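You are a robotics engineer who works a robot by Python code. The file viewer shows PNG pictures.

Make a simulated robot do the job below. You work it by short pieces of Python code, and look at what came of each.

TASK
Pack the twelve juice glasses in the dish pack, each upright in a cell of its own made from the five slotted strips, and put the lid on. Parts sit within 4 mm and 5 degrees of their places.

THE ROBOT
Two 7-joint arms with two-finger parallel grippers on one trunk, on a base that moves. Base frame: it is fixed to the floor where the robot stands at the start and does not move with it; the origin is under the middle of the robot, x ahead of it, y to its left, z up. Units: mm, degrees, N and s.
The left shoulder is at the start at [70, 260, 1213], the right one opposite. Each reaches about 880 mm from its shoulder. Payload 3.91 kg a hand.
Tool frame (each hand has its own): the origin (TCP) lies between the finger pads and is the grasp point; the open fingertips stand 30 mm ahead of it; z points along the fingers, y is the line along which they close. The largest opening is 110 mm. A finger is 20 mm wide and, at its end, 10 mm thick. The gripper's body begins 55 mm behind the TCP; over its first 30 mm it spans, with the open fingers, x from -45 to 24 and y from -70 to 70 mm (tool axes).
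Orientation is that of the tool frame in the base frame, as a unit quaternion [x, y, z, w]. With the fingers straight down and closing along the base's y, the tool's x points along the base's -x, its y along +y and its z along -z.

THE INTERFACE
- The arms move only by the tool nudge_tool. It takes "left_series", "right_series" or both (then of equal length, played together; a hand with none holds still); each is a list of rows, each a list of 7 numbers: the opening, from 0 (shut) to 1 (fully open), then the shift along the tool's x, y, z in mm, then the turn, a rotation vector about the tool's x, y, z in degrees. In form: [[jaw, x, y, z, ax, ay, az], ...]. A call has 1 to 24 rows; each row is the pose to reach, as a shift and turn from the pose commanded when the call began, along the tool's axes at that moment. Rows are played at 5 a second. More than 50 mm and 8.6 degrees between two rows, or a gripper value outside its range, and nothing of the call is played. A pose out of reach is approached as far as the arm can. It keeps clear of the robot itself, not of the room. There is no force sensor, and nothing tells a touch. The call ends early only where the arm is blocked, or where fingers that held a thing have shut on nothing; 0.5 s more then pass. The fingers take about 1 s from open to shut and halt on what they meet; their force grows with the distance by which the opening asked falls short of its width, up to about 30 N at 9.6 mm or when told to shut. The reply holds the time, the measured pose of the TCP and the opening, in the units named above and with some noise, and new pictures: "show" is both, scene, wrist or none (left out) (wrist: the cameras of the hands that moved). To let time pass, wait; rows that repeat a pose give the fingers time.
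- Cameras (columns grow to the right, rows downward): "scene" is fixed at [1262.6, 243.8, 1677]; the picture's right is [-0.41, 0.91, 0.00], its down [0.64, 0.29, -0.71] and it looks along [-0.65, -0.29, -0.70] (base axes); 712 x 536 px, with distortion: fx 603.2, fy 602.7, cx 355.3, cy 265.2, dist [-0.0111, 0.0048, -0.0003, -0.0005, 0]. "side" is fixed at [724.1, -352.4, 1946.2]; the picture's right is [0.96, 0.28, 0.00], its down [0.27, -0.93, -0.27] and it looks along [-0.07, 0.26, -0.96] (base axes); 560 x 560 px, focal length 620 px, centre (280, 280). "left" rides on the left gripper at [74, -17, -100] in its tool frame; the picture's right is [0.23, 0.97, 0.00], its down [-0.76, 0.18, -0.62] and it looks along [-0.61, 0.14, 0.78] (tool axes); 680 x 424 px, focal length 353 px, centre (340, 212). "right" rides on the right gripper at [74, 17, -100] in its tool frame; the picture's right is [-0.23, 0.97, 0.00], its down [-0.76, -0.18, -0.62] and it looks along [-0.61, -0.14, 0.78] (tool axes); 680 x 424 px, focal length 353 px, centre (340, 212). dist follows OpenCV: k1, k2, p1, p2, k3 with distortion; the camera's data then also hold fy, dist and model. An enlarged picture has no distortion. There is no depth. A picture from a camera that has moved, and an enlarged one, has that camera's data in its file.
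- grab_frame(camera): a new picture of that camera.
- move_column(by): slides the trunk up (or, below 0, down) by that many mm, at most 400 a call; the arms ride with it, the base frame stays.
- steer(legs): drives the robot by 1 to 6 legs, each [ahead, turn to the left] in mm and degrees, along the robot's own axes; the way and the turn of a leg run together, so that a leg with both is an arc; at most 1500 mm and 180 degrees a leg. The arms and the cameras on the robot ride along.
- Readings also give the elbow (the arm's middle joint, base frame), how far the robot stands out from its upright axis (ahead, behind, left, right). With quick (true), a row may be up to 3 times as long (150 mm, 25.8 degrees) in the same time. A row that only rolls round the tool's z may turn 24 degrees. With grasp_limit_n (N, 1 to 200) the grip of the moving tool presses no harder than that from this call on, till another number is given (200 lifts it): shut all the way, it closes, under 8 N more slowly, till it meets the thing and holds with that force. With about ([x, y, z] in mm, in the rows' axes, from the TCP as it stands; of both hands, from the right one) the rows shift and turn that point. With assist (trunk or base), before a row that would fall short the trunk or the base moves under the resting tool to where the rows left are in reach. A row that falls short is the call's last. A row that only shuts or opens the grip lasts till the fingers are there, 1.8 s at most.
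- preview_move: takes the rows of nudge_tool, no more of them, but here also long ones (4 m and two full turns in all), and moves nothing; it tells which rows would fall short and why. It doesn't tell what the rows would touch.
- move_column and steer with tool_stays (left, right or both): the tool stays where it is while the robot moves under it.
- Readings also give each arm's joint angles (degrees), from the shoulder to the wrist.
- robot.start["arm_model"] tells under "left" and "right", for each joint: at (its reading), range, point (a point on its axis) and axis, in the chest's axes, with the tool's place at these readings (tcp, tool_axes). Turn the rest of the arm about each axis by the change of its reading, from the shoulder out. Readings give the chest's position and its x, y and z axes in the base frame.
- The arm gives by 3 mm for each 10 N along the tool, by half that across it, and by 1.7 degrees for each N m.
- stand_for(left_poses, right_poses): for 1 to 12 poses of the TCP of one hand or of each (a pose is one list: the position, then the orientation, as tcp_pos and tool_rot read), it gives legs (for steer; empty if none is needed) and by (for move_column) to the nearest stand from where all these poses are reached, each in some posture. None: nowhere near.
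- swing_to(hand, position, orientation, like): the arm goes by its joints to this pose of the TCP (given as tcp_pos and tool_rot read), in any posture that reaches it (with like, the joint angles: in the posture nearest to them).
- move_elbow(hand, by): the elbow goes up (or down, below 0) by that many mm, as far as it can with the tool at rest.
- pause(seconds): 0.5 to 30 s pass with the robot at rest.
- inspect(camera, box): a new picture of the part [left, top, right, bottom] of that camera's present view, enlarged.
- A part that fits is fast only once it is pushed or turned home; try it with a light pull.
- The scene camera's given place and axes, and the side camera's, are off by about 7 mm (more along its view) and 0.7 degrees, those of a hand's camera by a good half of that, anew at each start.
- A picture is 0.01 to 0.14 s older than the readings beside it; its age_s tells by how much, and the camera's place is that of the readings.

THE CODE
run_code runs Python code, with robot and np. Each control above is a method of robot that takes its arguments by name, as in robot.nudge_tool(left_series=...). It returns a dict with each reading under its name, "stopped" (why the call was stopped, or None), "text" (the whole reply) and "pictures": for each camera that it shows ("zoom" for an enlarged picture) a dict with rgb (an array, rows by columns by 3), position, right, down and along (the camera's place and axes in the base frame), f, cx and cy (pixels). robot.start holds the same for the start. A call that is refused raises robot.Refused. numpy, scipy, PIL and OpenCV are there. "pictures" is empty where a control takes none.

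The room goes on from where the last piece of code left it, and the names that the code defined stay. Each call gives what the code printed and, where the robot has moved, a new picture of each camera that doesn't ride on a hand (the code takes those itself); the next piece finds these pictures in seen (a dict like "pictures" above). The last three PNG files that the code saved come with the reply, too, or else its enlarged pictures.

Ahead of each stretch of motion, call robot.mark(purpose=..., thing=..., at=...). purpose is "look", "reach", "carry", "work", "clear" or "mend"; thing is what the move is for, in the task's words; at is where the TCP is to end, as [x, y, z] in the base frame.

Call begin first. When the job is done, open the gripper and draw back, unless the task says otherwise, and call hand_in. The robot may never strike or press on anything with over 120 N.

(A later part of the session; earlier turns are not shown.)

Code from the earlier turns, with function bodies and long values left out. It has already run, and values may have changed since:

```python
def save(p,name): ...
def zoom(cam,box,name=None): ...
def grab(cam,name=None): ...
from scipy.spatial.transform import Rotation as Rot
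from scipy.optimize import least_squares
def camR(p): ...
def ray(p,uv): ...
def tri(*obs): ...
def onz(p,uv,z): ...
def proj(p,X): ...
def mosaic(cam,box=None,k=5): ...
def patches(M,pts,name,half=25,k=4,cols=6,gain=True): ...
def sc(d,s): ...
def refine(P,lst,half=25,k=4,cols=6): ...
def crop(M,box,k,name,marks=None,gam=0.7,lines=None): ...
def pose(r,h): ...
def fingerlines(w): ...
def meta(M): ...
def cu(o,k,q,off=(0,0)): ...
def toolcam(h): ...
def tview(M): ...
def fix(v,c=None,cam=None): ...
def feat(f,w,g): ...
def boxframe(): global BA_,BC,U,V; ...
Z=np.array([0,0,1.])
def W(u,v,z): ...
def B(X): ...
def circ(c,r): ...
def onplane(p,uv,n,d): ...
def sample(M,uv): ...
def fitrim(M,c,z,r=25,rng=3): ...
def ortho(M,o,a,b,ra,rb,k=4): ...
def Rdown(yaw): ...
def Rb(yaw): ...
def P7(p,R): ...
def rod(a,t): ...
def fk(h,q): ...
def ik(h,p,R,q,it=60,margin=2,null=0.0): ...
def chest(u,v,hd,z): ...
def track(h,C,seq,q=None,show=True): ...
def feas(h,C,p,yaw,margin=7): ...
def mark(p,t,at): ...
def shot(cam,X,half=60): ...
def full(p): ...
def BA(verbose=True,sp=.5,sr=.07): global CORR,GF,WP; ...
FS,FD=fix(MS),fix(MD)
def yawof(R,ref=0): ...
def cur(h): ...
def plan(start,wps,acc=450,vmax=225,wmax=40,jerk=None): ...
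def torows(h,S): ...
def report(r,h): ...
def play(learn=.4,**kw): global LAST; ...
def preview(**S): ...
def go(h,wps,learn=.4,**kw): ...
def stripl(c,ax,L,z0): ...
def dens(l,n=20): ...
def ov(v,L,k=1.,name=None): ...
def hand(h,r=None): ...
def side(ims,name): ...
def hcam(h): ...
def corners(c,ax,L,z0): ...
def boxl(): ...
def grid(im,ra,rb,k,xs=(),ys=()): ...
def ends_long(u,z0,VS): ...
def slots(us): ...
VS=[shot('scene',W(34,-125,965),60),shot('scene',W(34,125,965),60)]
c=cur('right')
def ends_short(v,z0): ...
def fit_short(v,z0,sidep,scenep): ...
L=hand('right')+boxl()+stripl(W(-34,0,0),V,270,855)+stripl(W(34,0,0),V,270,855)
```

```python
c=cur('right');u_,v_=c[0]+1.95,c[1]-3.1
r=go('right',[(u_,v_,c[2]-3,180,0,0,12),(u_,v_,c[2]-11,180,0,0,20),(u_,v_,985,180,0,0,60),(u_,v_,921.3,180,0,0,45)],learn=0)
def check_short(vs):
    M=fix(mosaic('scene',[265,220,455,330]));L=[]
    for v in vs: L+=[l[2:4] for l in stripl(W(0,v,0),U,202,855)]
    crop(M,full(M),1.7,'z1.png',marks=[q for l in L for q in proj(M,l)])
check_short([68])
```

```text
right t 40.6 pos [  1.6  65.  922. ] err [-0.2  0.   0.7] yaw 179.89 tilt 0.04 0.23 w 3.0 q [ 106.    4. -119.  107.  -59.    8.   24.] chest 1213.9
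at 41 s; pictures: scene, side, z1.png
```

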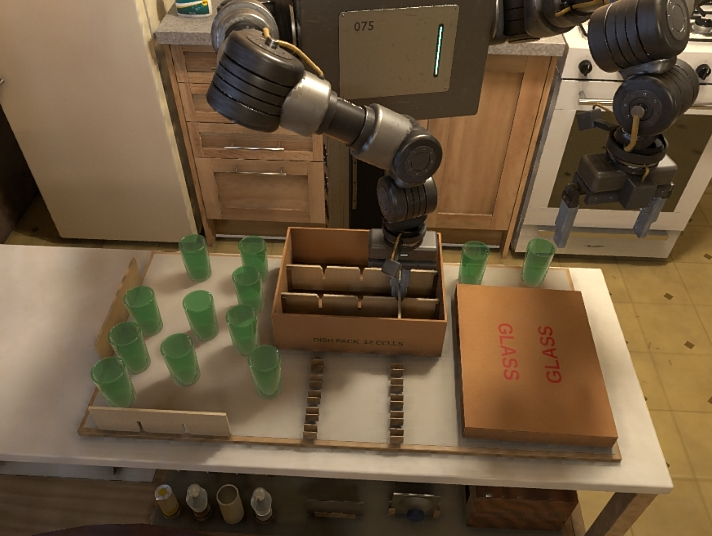

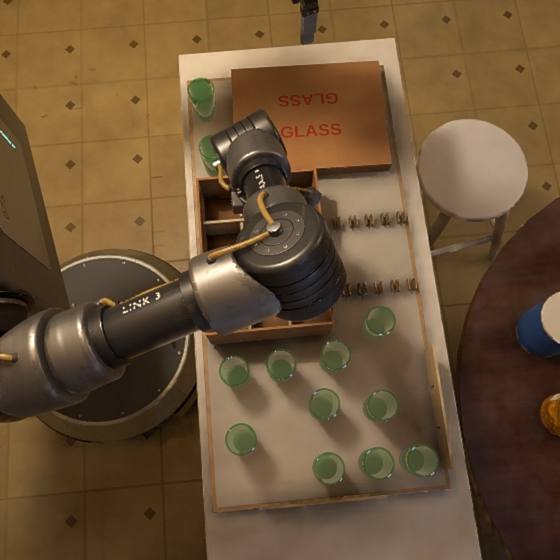

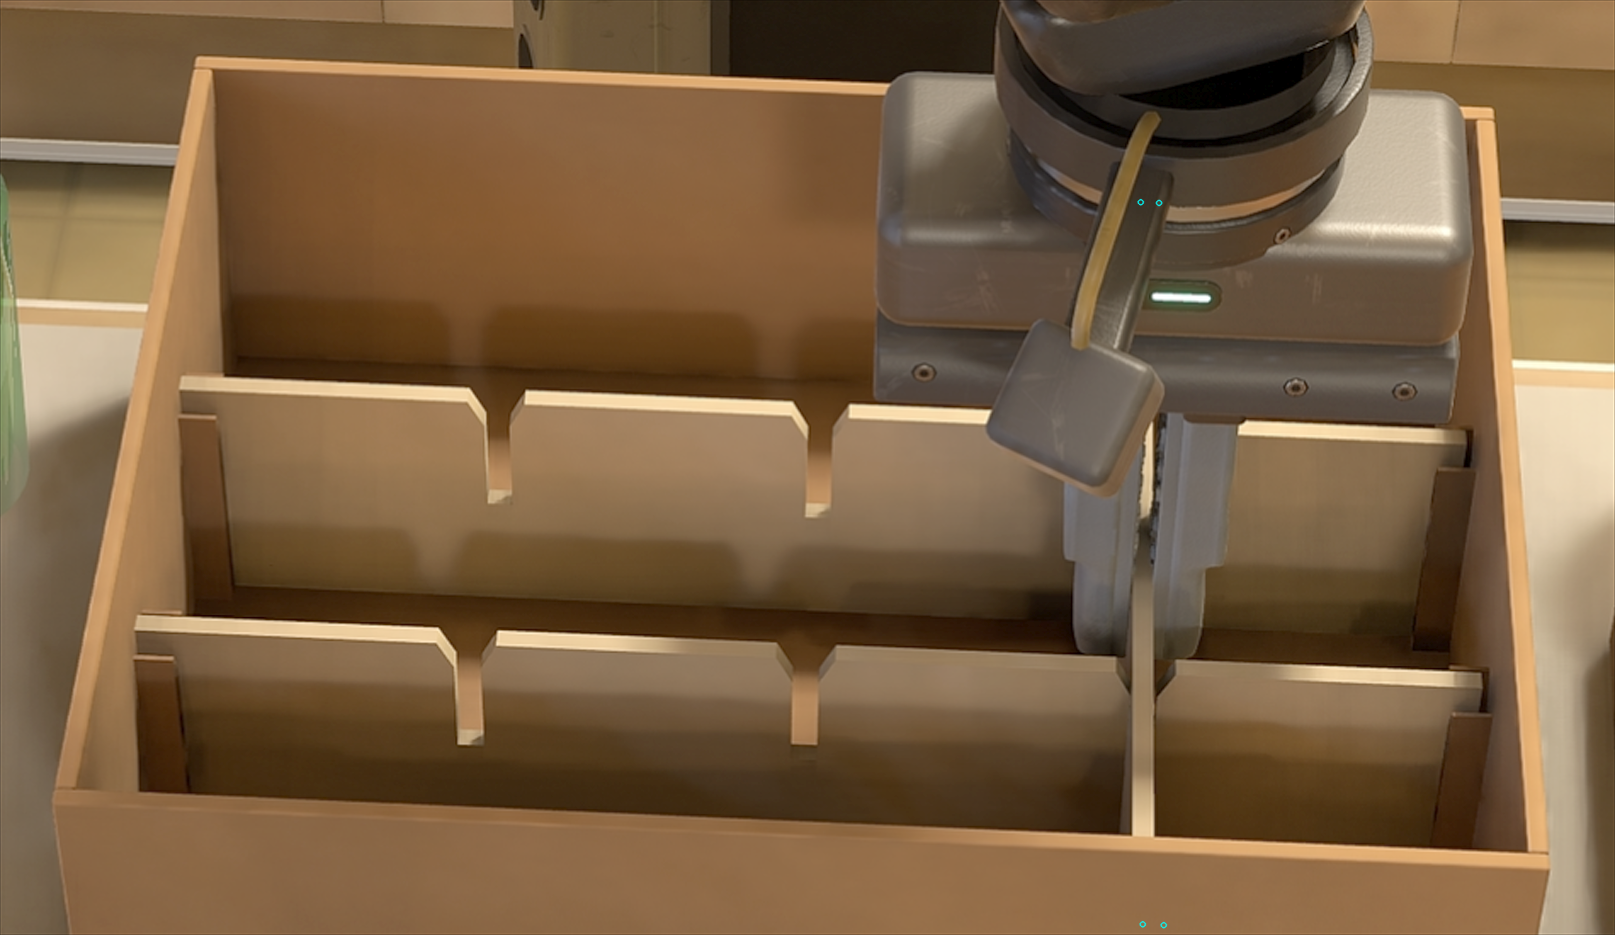

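```python
c=cur('right')
mark('work','short slotted strip',W(c[0],c[1],920.3))
r=play(0,right=[(c[0],c[1],920.3,180,0)])
mark('clear','short slotted strip',W(c[0],c[1],920.3))
r=play(0,right=[(c[0],c[1],920.3,180,18)])
mark('reach','short slotted strip',W(269.9,-284.9,917))
r=go('right',[(c[0],c[1],1000,180,18,25),(269.9,-284.9,1000,90,18,35),(269.9,-284.9,917.5,90,18,0,80)],learn=.1)
L=hand('right')+stripl(W(269.9,-284.85,0),V,202,851)
side([ov(shot('scene',W(270,-285,900),85),L),ov(hcam('right'),L,1.3)],'z2.png')
check_short([68])
```

```text
right t 41.2 pos [  2.7  66.2 919.8] err [ 0.8  1.2 -0.5] yaw 179.89 tilt -0.20 0.16 w 3.0 q [ 106.    4. -119.  107.  -59.    8.   23.] chest 1214.0 
right t 41.7 pos [  1.5  64.7 920.7] err [-0.3 -0.3  0.4] yaw 179.78 tilt -0.20 0.16 w 18.0 q [ 106.    5. -119.  107.  -59.    8.   23.] chest 1213.9 
right t 46.2 pos [ 269.7 -284.7  916.1] err [-0.2  0.2 -1.4] yaw 90.06 tilt 0.09 0.06 w 18.0 q [  98.   32. -128.   50.  -67.   26.   34.] chest 1213.7
at 46 s; pictures: scene, side, z2.png, z1.png
```

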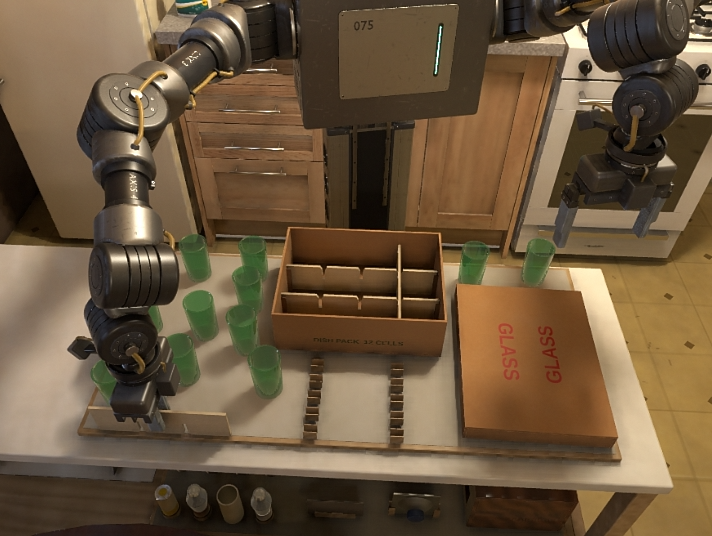

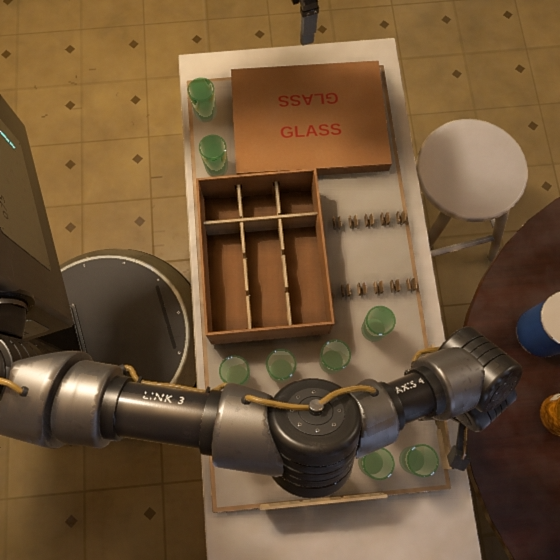

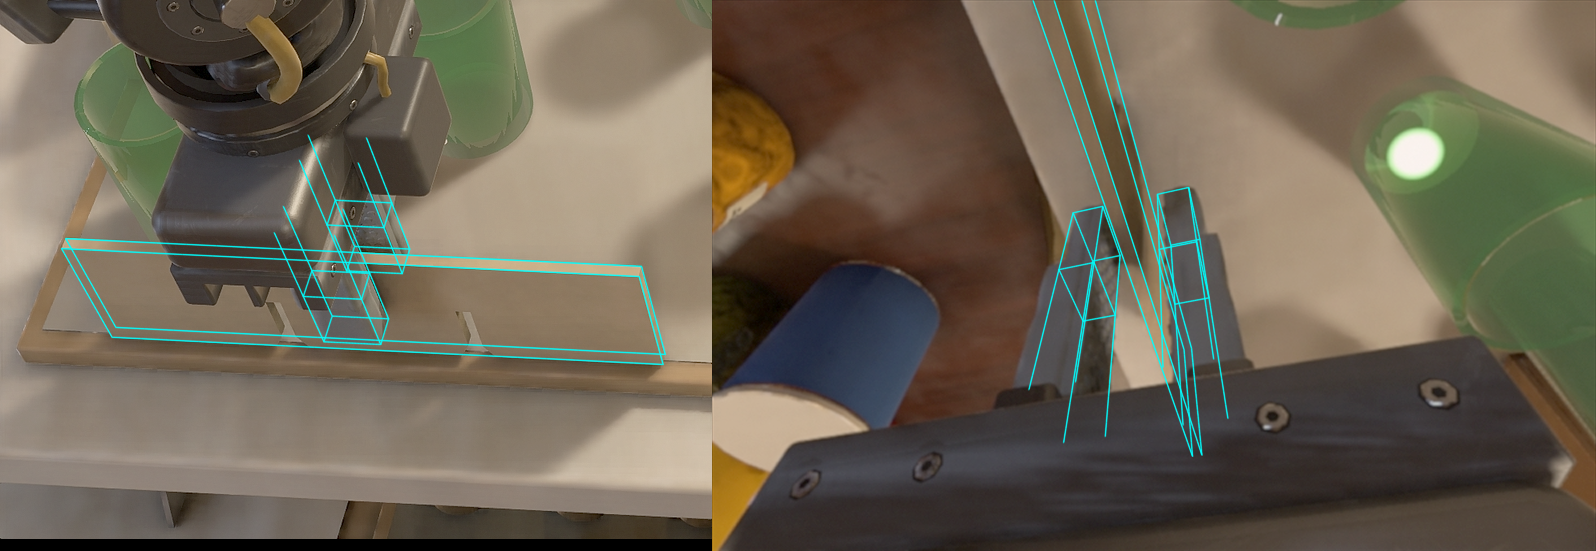

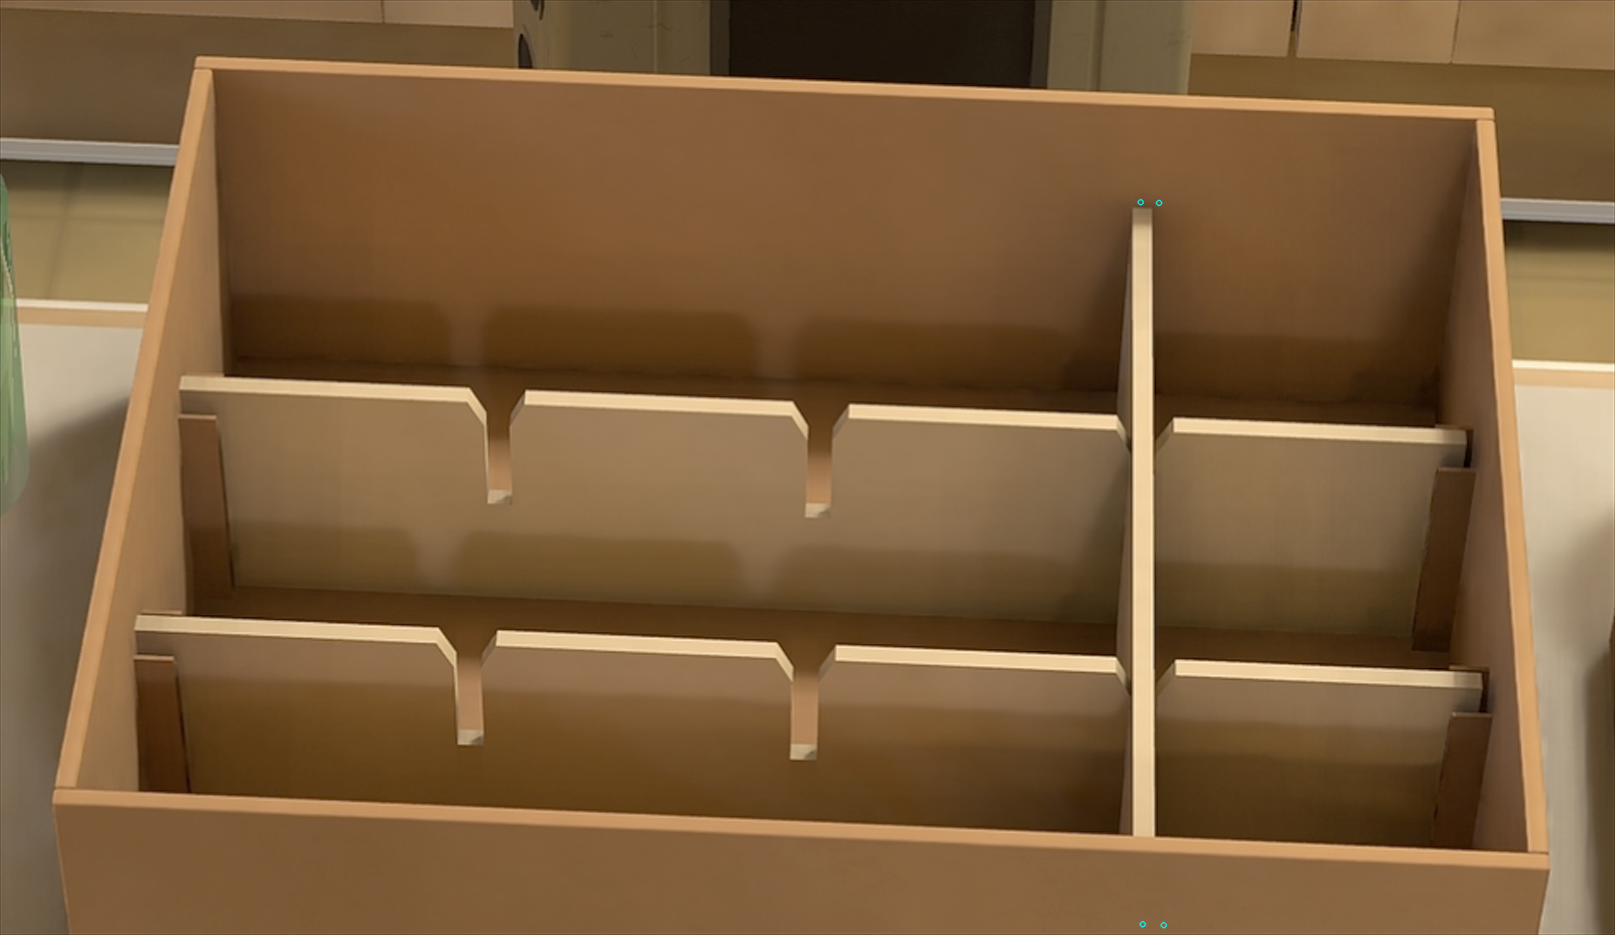

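```python
c=cur('right')
r=play(.1,right=[(*c[:3],90,0)])
mark('carry','short slotted strip',W(0,0,921))
r=go('right',[(c[0],c[1],935,90,0,0,90),(c[0],c[1],1040,90,0,22),(1.6,-2.8,1036,180,0,16),(1.6,-2.8,1015,180,0,0,80)],learn=.1)
ends_short(0,948.5)
```

```text
right t 47.0 pos [ 269.1 -286.1  916.5] err [-0.8 -1.2 -0.9] yaw 90.06 tilt 0.09 0.06 w 3.3 q [  98.   32. -128.   50.  -68.   26.   34.] chest 1213.6 
right t 51.3 pos [   1.    -2.  1015.7] err [-0.6  0.8  0.7] yaw 179.55 tilt -0.16 -0.20 w 3.3 q [ 116.   17. -113.  119.  -65.   15.   24.] chest 1213.9
at 51 s; pictures: scene, side, z1.png, z2.png, z3.png
```

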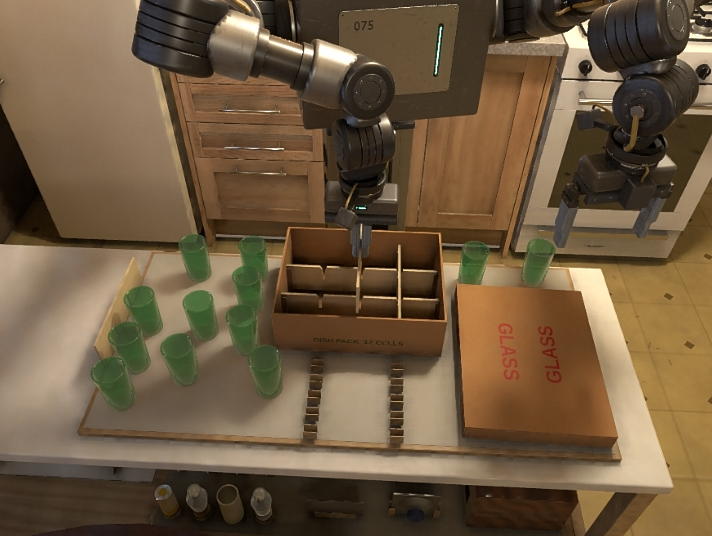

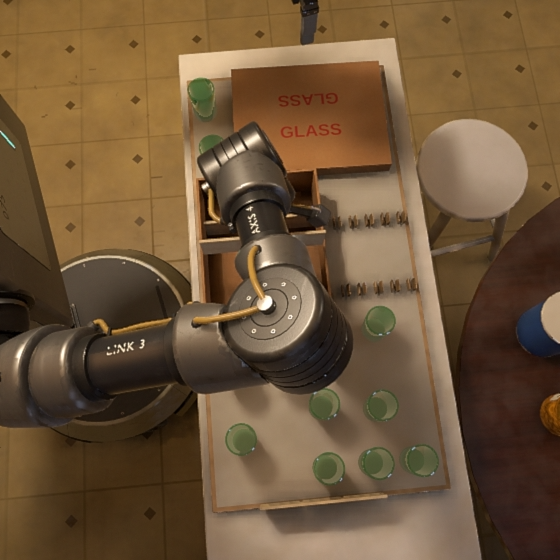

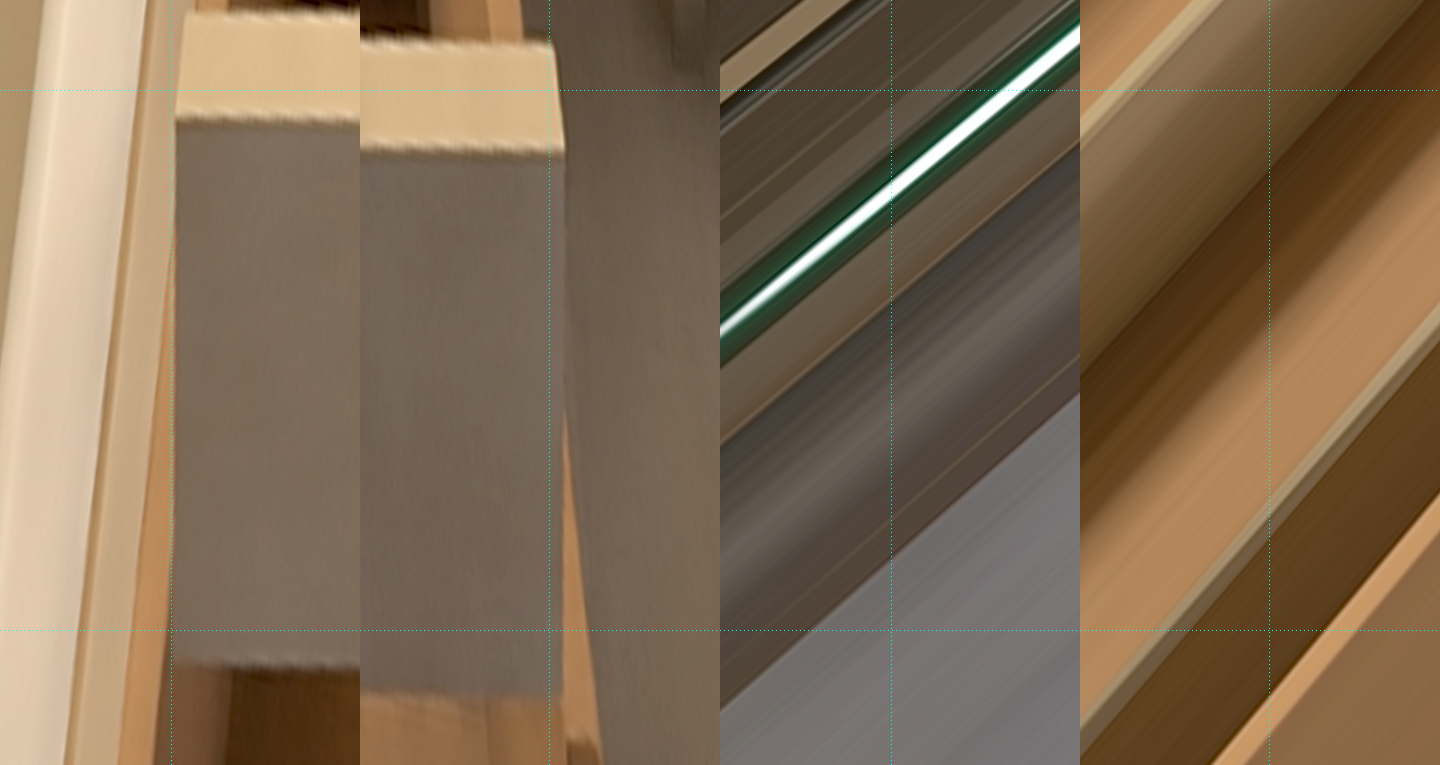

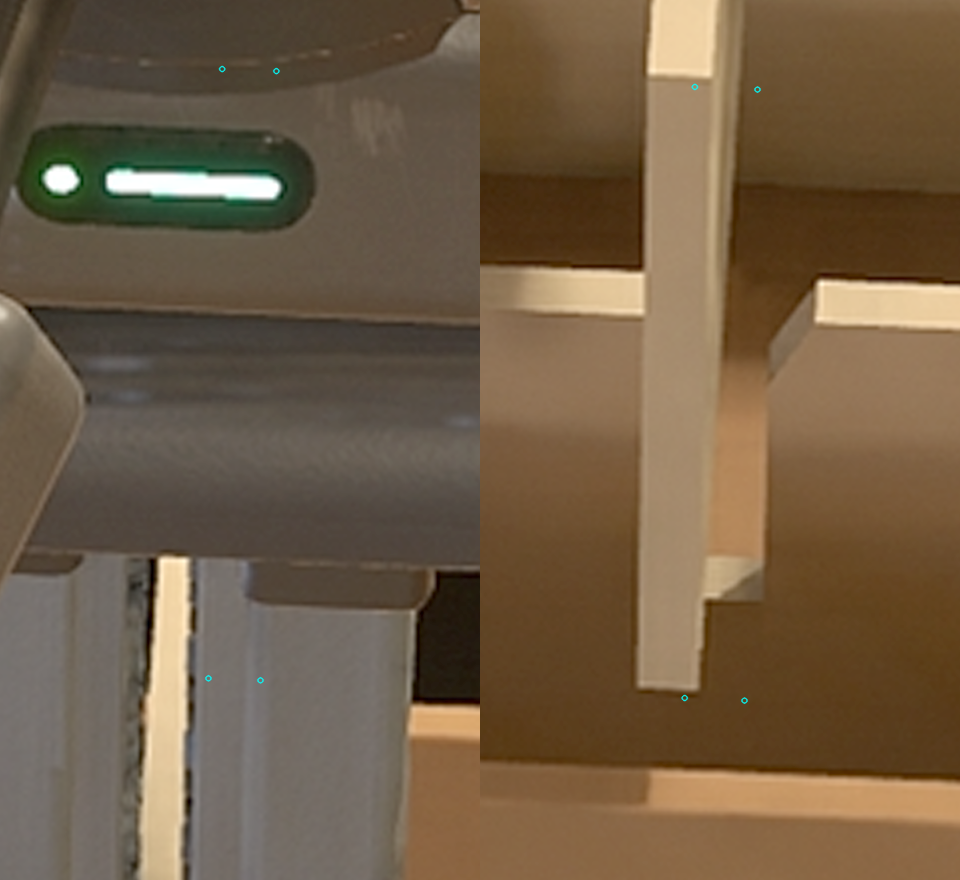

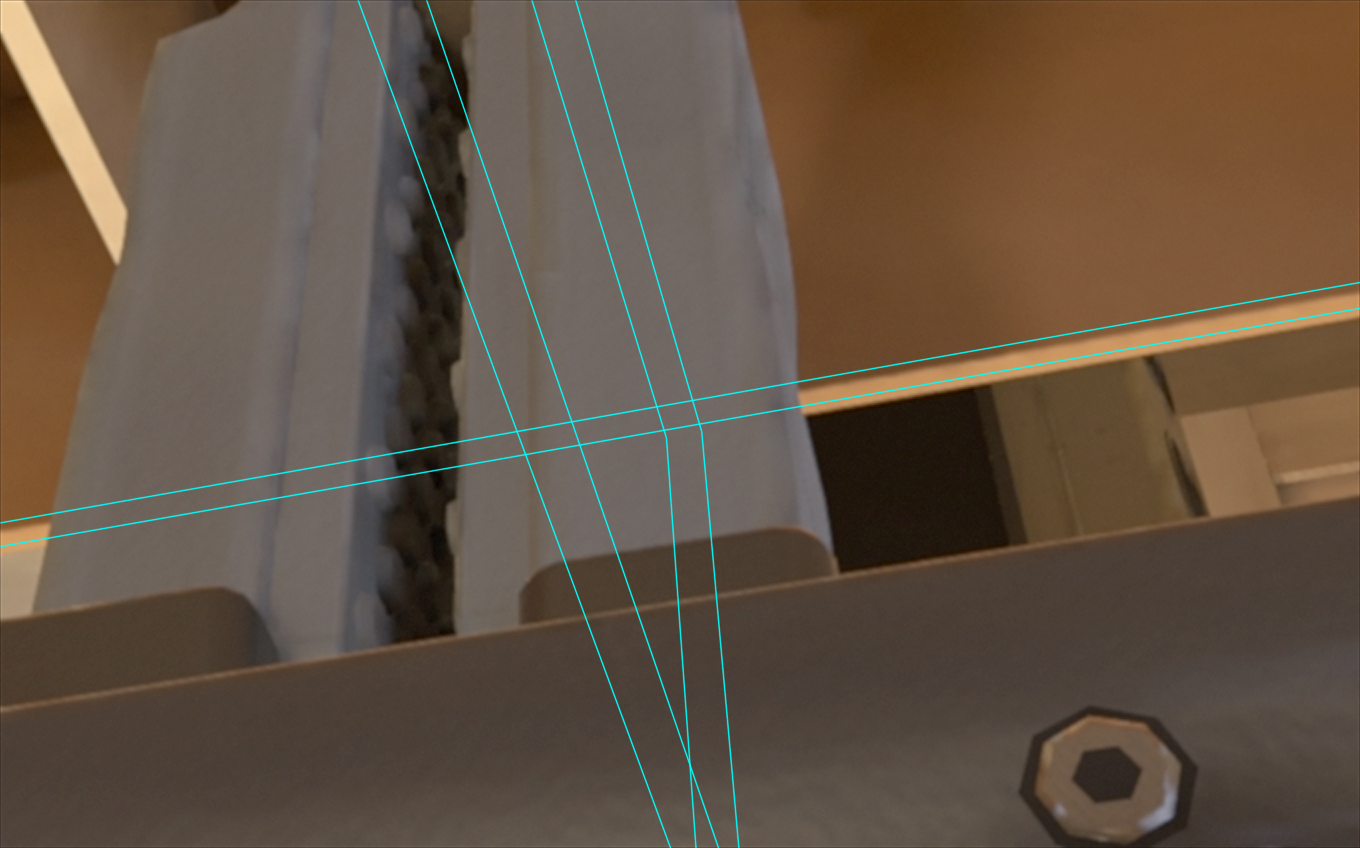

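```python
x=fit_short(0,948.5,{'m-t':(175,121),'m-b':(174,664),'p-t':(565,152),'p-b':(562,696)},{'p-t':(647,75),'p+t':(712,78),'p-b':(638,687),'p+b':(699,690)})
c=cur('right');print(c)
u_=c[0]-x[0]+np.radians(x[4])*66;v_=c[1]-x[1]-np.radians(x[3])*50-0.15;y_=c[3]-x[5];print(u_,v_,y_)
r=go('right',[(u_,v_,c[2]-3.5,y_,0,0,12)],learn=0)
ends_short(0,945.5)
```

```text
du dv dz, rot u v z [0.84, -2.45, 1.89, -0.04, 0.07, -0.31] sd [0.12, 0.12, 0.25, 0.11, 0.11, 0.06] res [-0.6 -0.  -0.4  0.1  0.  -0.2  0.8 -0.   0.1  0.1 -0.4  0.1  0.2  0.1 -0.   0. ]
[   1.5   -2.7 1015.1  180.     0. ]
0.7856506647628742 -0.3760230352637869 180.26202156696704
right t 52.1 pos [   0.5   -0.  1011.8] err [-0.3  0.4  0.2] yaw 180.14 tilt 0.32 -0.18 w 3.3 q [ 116.   16. -113.  119.  -65.   14.   24.] chest 1213.9
at 52 s; pictures: scene, side, z1.png, z2.png, z3.png
```

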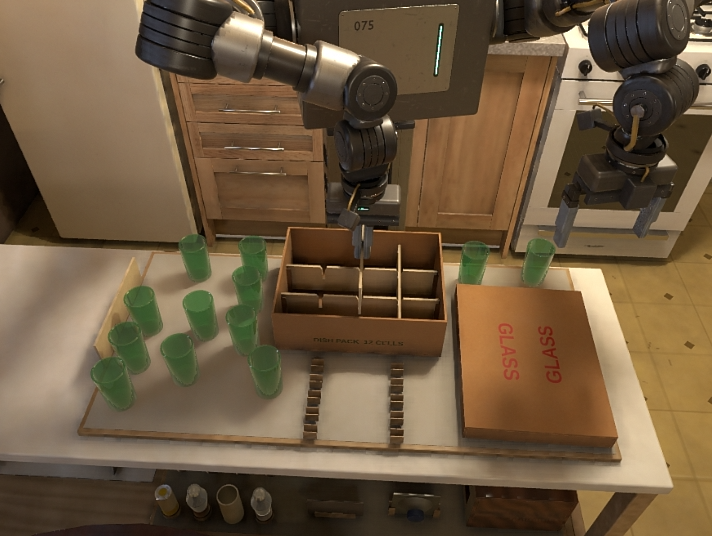

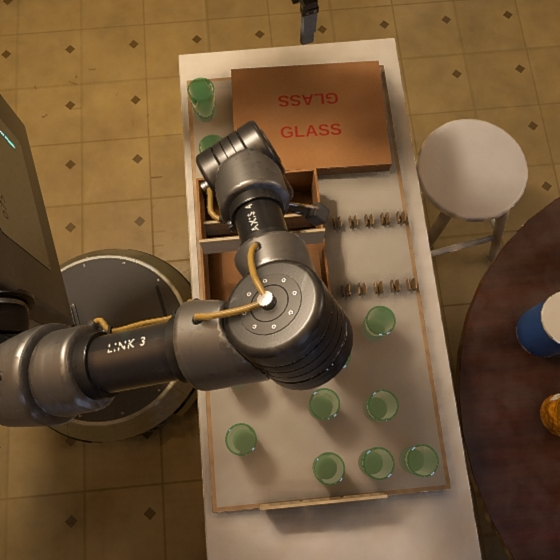

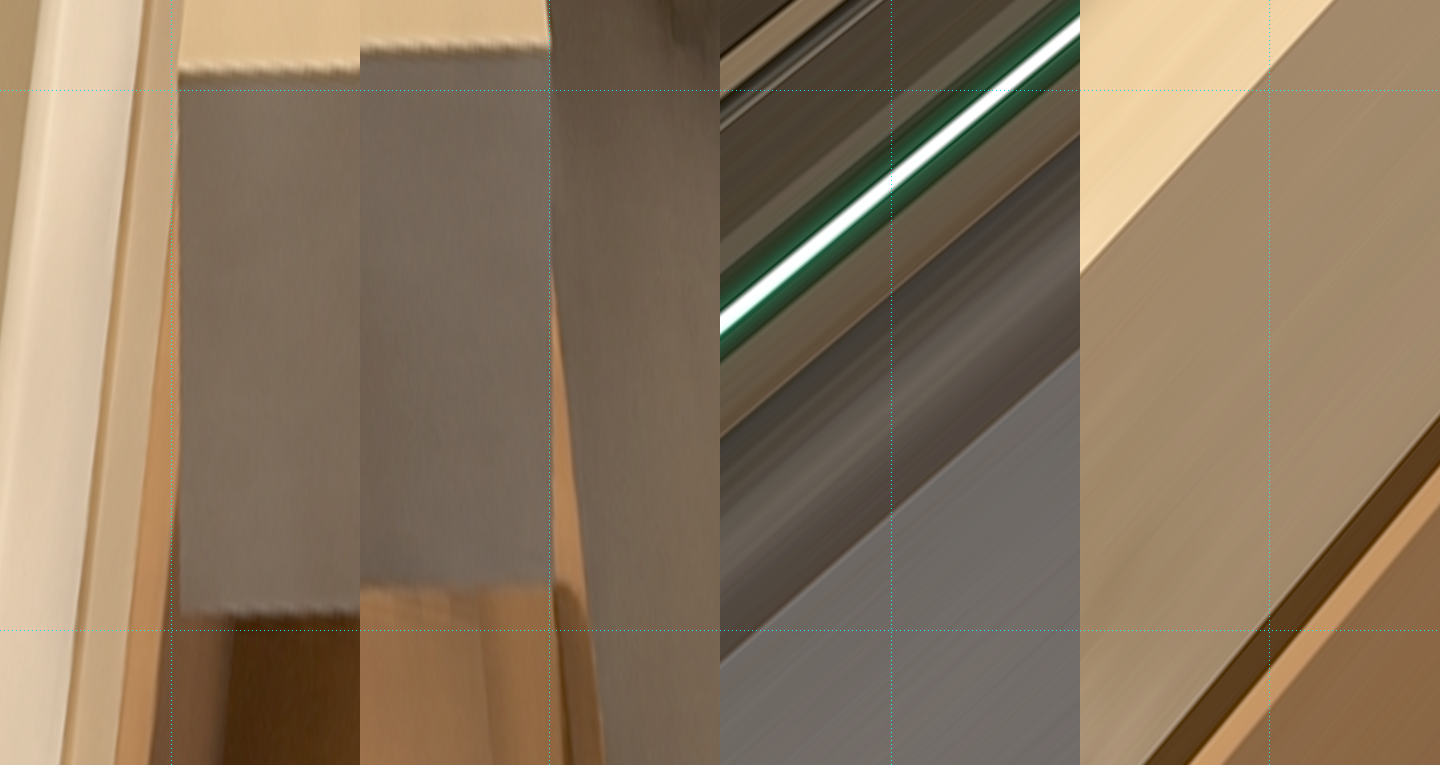

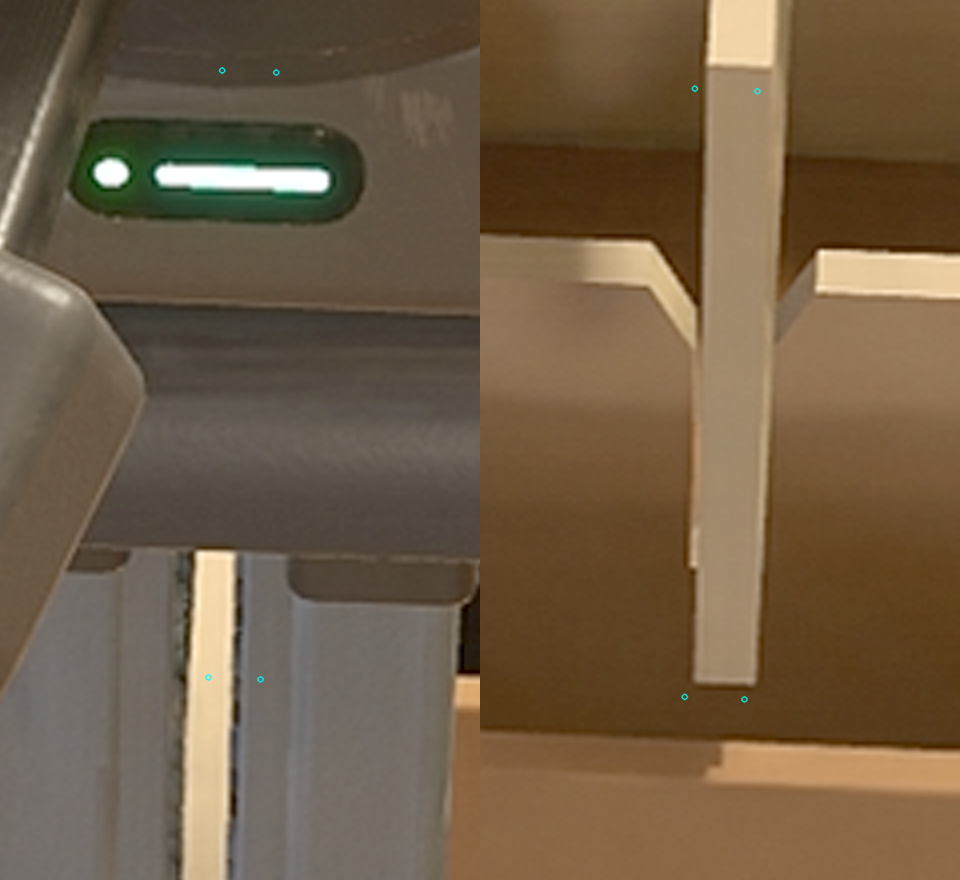

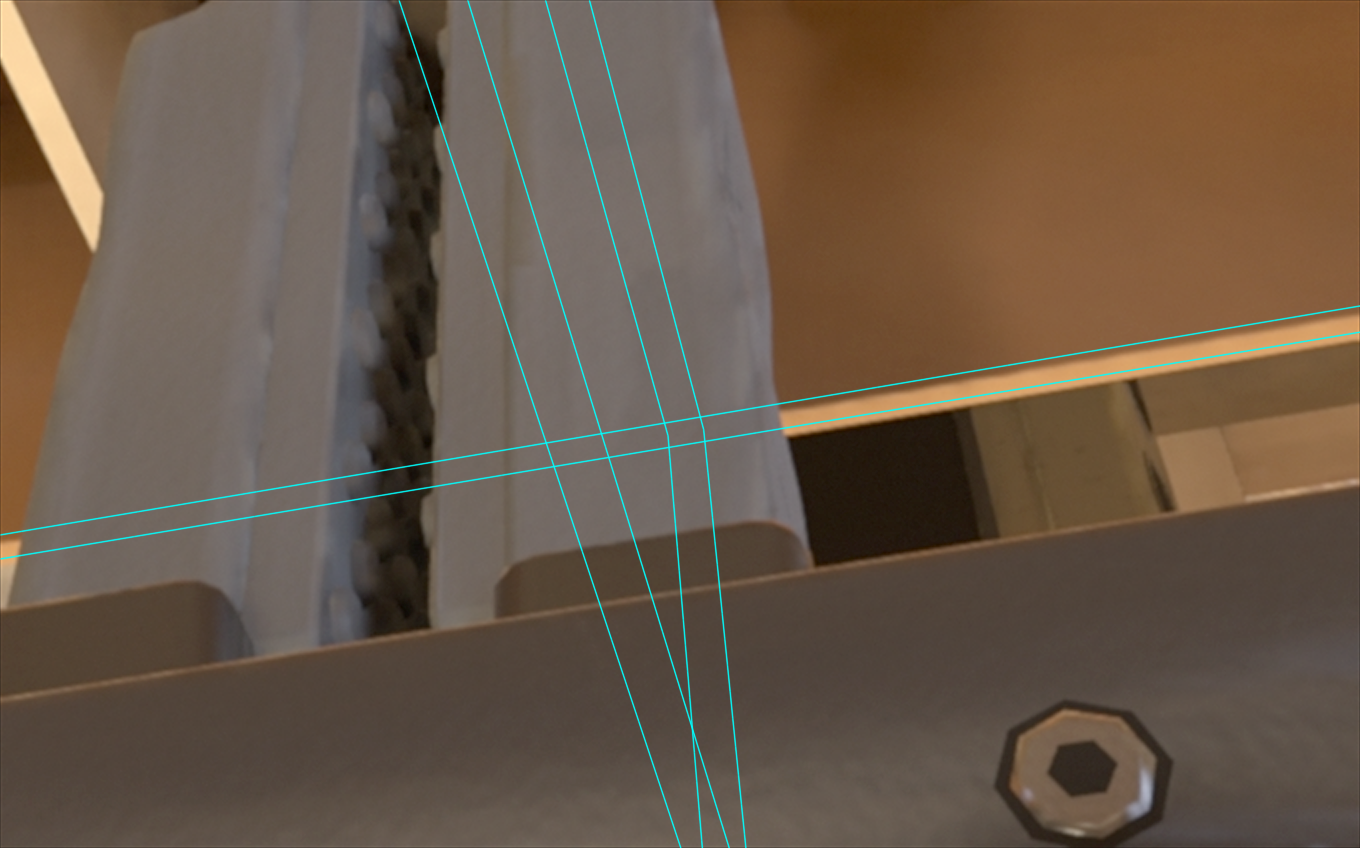

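```python
c=cur('right');u_,v_,y_=c[0]-0.6,c[1]-0.4,c[3]-0.15
r=go('right',[(u_,v_,c[2]-2,y_,0,0,12),(u_,v_,c[2]-9,y_,0,0,20),(u_,v_,985,y_,0,0,60),(u_,v_,919.3,y_,0,0,45)],learn=0)
check_short([0,68])
```

```text
right t 54.8 pos [ -1.8  -0.1 920. ] err [-2.   0.7  0.7] yaw 180.14 tilt 0.11 -0.02 w 3.3 q [ 105.   14. -118.  116.  -62.    3.   22.] chest 1213.6
at 55 s; pictures: scene, side, z1.png
```

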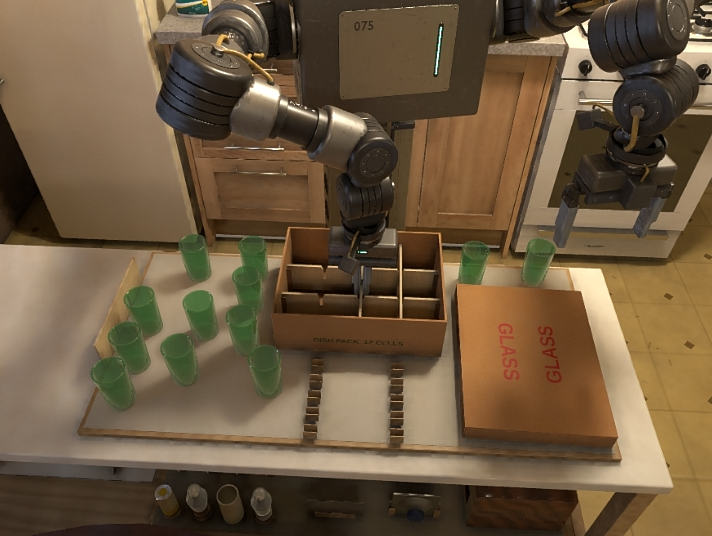

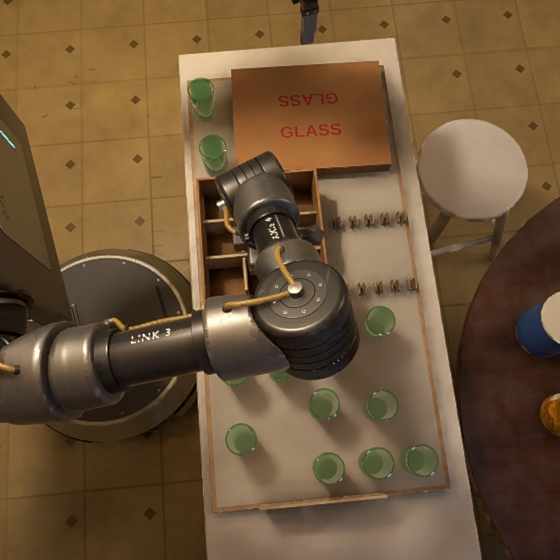

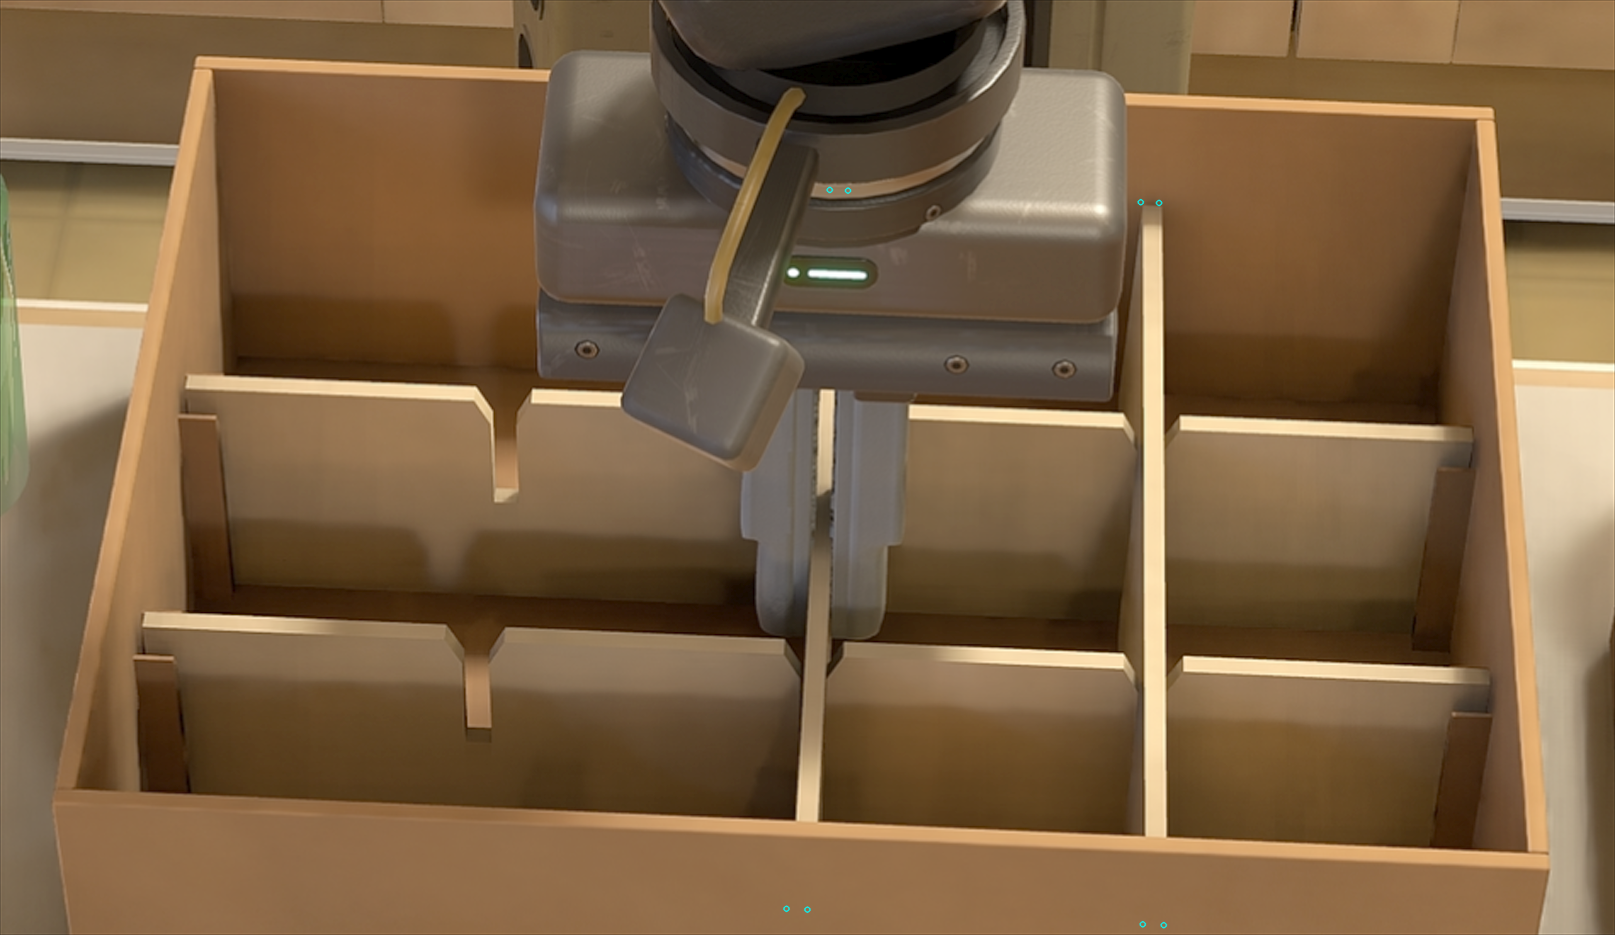

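```python
c=cur('right')
mark('clear','short slotted strip',W(*c[:3]))
r=play(0,right=[(*c[:4],16)])
mark('reach','short slotted strip',W(49,-416.3,917))
r=go('right',[(c[0],c[1],1000,180,16,25),(49,-416.4,1000,180,16,28),(49,-416.4,917.5,180,16,0,70)],learn=.1)
L=hand('right')+stripl(W(59.2,-416.25,0),U,202,851)
side([ov(shot('scene',W(59,-416,900),85),L),ov(hcam('right'),L,1.3)],'z2.png')
check_short([0,68])
```

```text
right t 55.6 pos [ -1.8   0.  919.9] err [-1.9  0.8  0.6] yaw 180.14 tilt 0.11 -0.02 w 15.8 q [ 105.   14. -118.  116.  -62.    2.   22.] chest 1213.5 
right t 59.8 pos [  48.4 -415.6  916.4] err [-0.6  0.8 -1.1] yaw 180.14 tilt 0.11 -0.02 w 15.8 q [ 120.   75. -135.  109.  -72.    2.  -46.] chest 1213.2
at 60 s; pictures: scene, side, z2.png, z1.png
```

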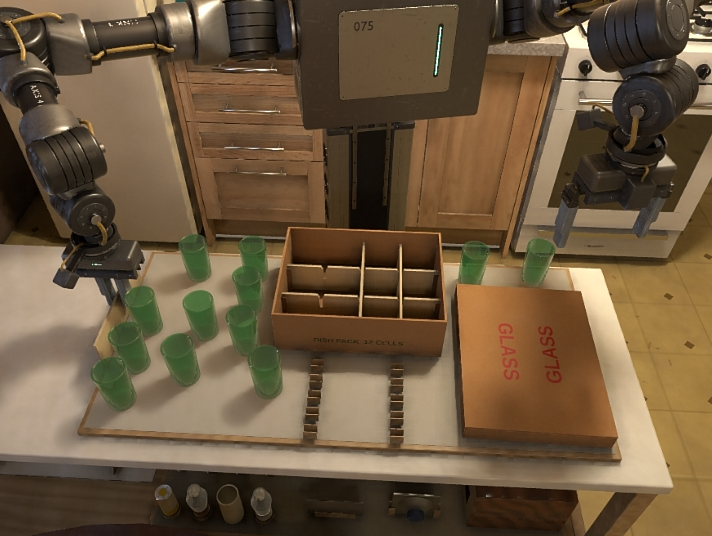

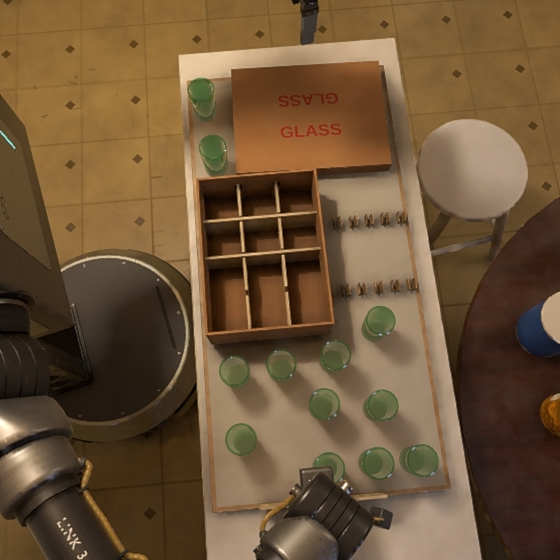

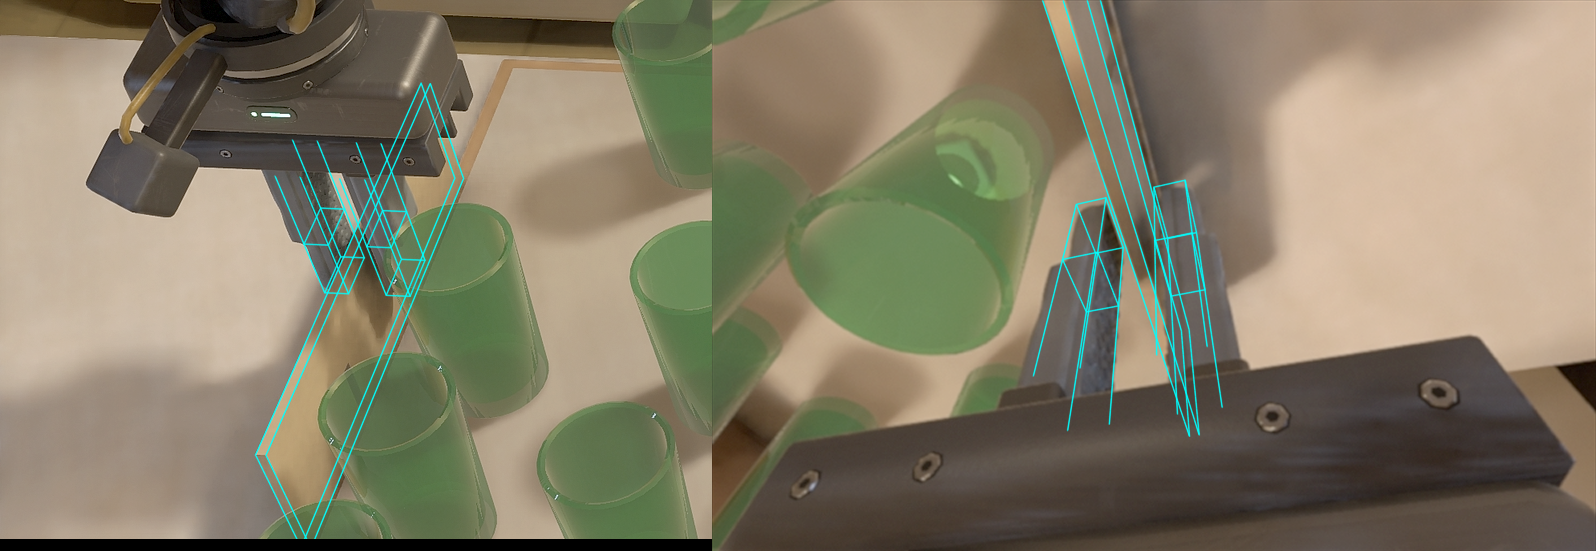

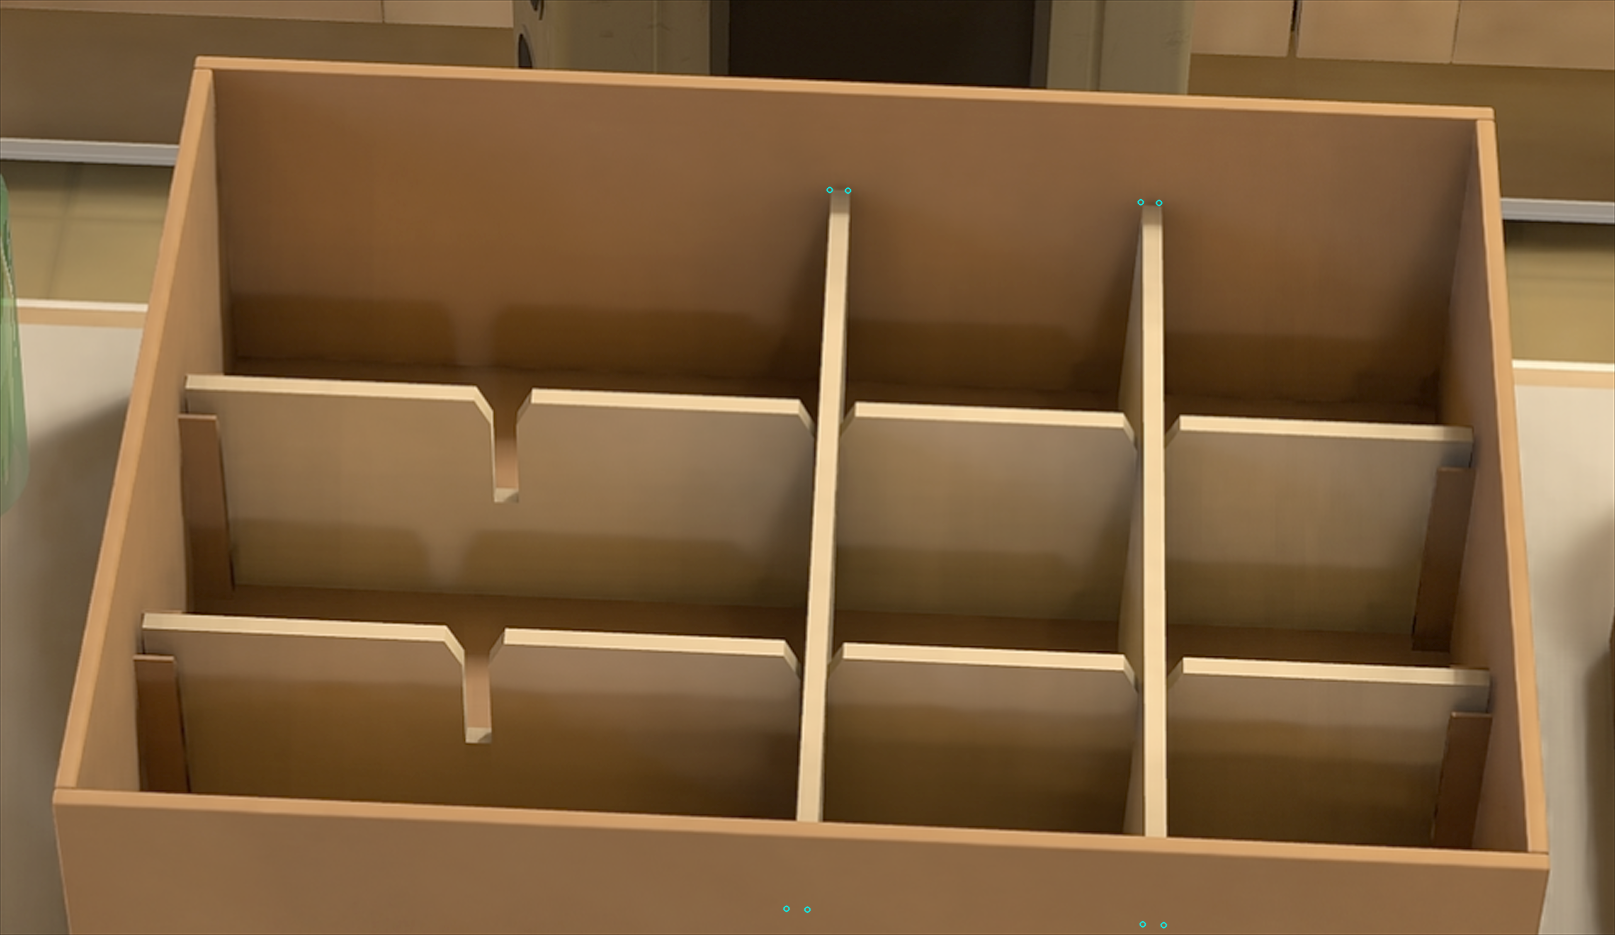

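```python
c=cur('right')
r=play(.1,right=[(*c[:3],180,0)])
mark('carry','short slotted strip',W(-10,-67,921))
r=go('right',[(c[0],c[1],935,180,0,0,90),(c[0],c[1],1040,180,0,22),(-10.3,-67.2,1036,180,0,16),(-10.3,-67.2,1013.5,180,0,0,70)],learn=.1)
ends_short(-67.2,947.5)
```

```text
right t 60.4 pos [  48.6 -415.6  916.4] err [-0.4  0.7 -1. ] yaw 180.14 tilt 0.11 -0.02 w 2.8 q [ 120.   75. -135.  109.  -72.    2.  -46.] chest 1213.2 
right t 64.1 pos [ -10.7  -67.  1011.8] err [-0.4  0.2 -1.7] yaw 180.02 tilt 0.02 0.11 w 3.1 q [ 120.   25. -119.  129.  -61.   12.   23.] chest 1213.5
at 64 s; pictures: scene, side, z1.png, z2.png, z3.png
```

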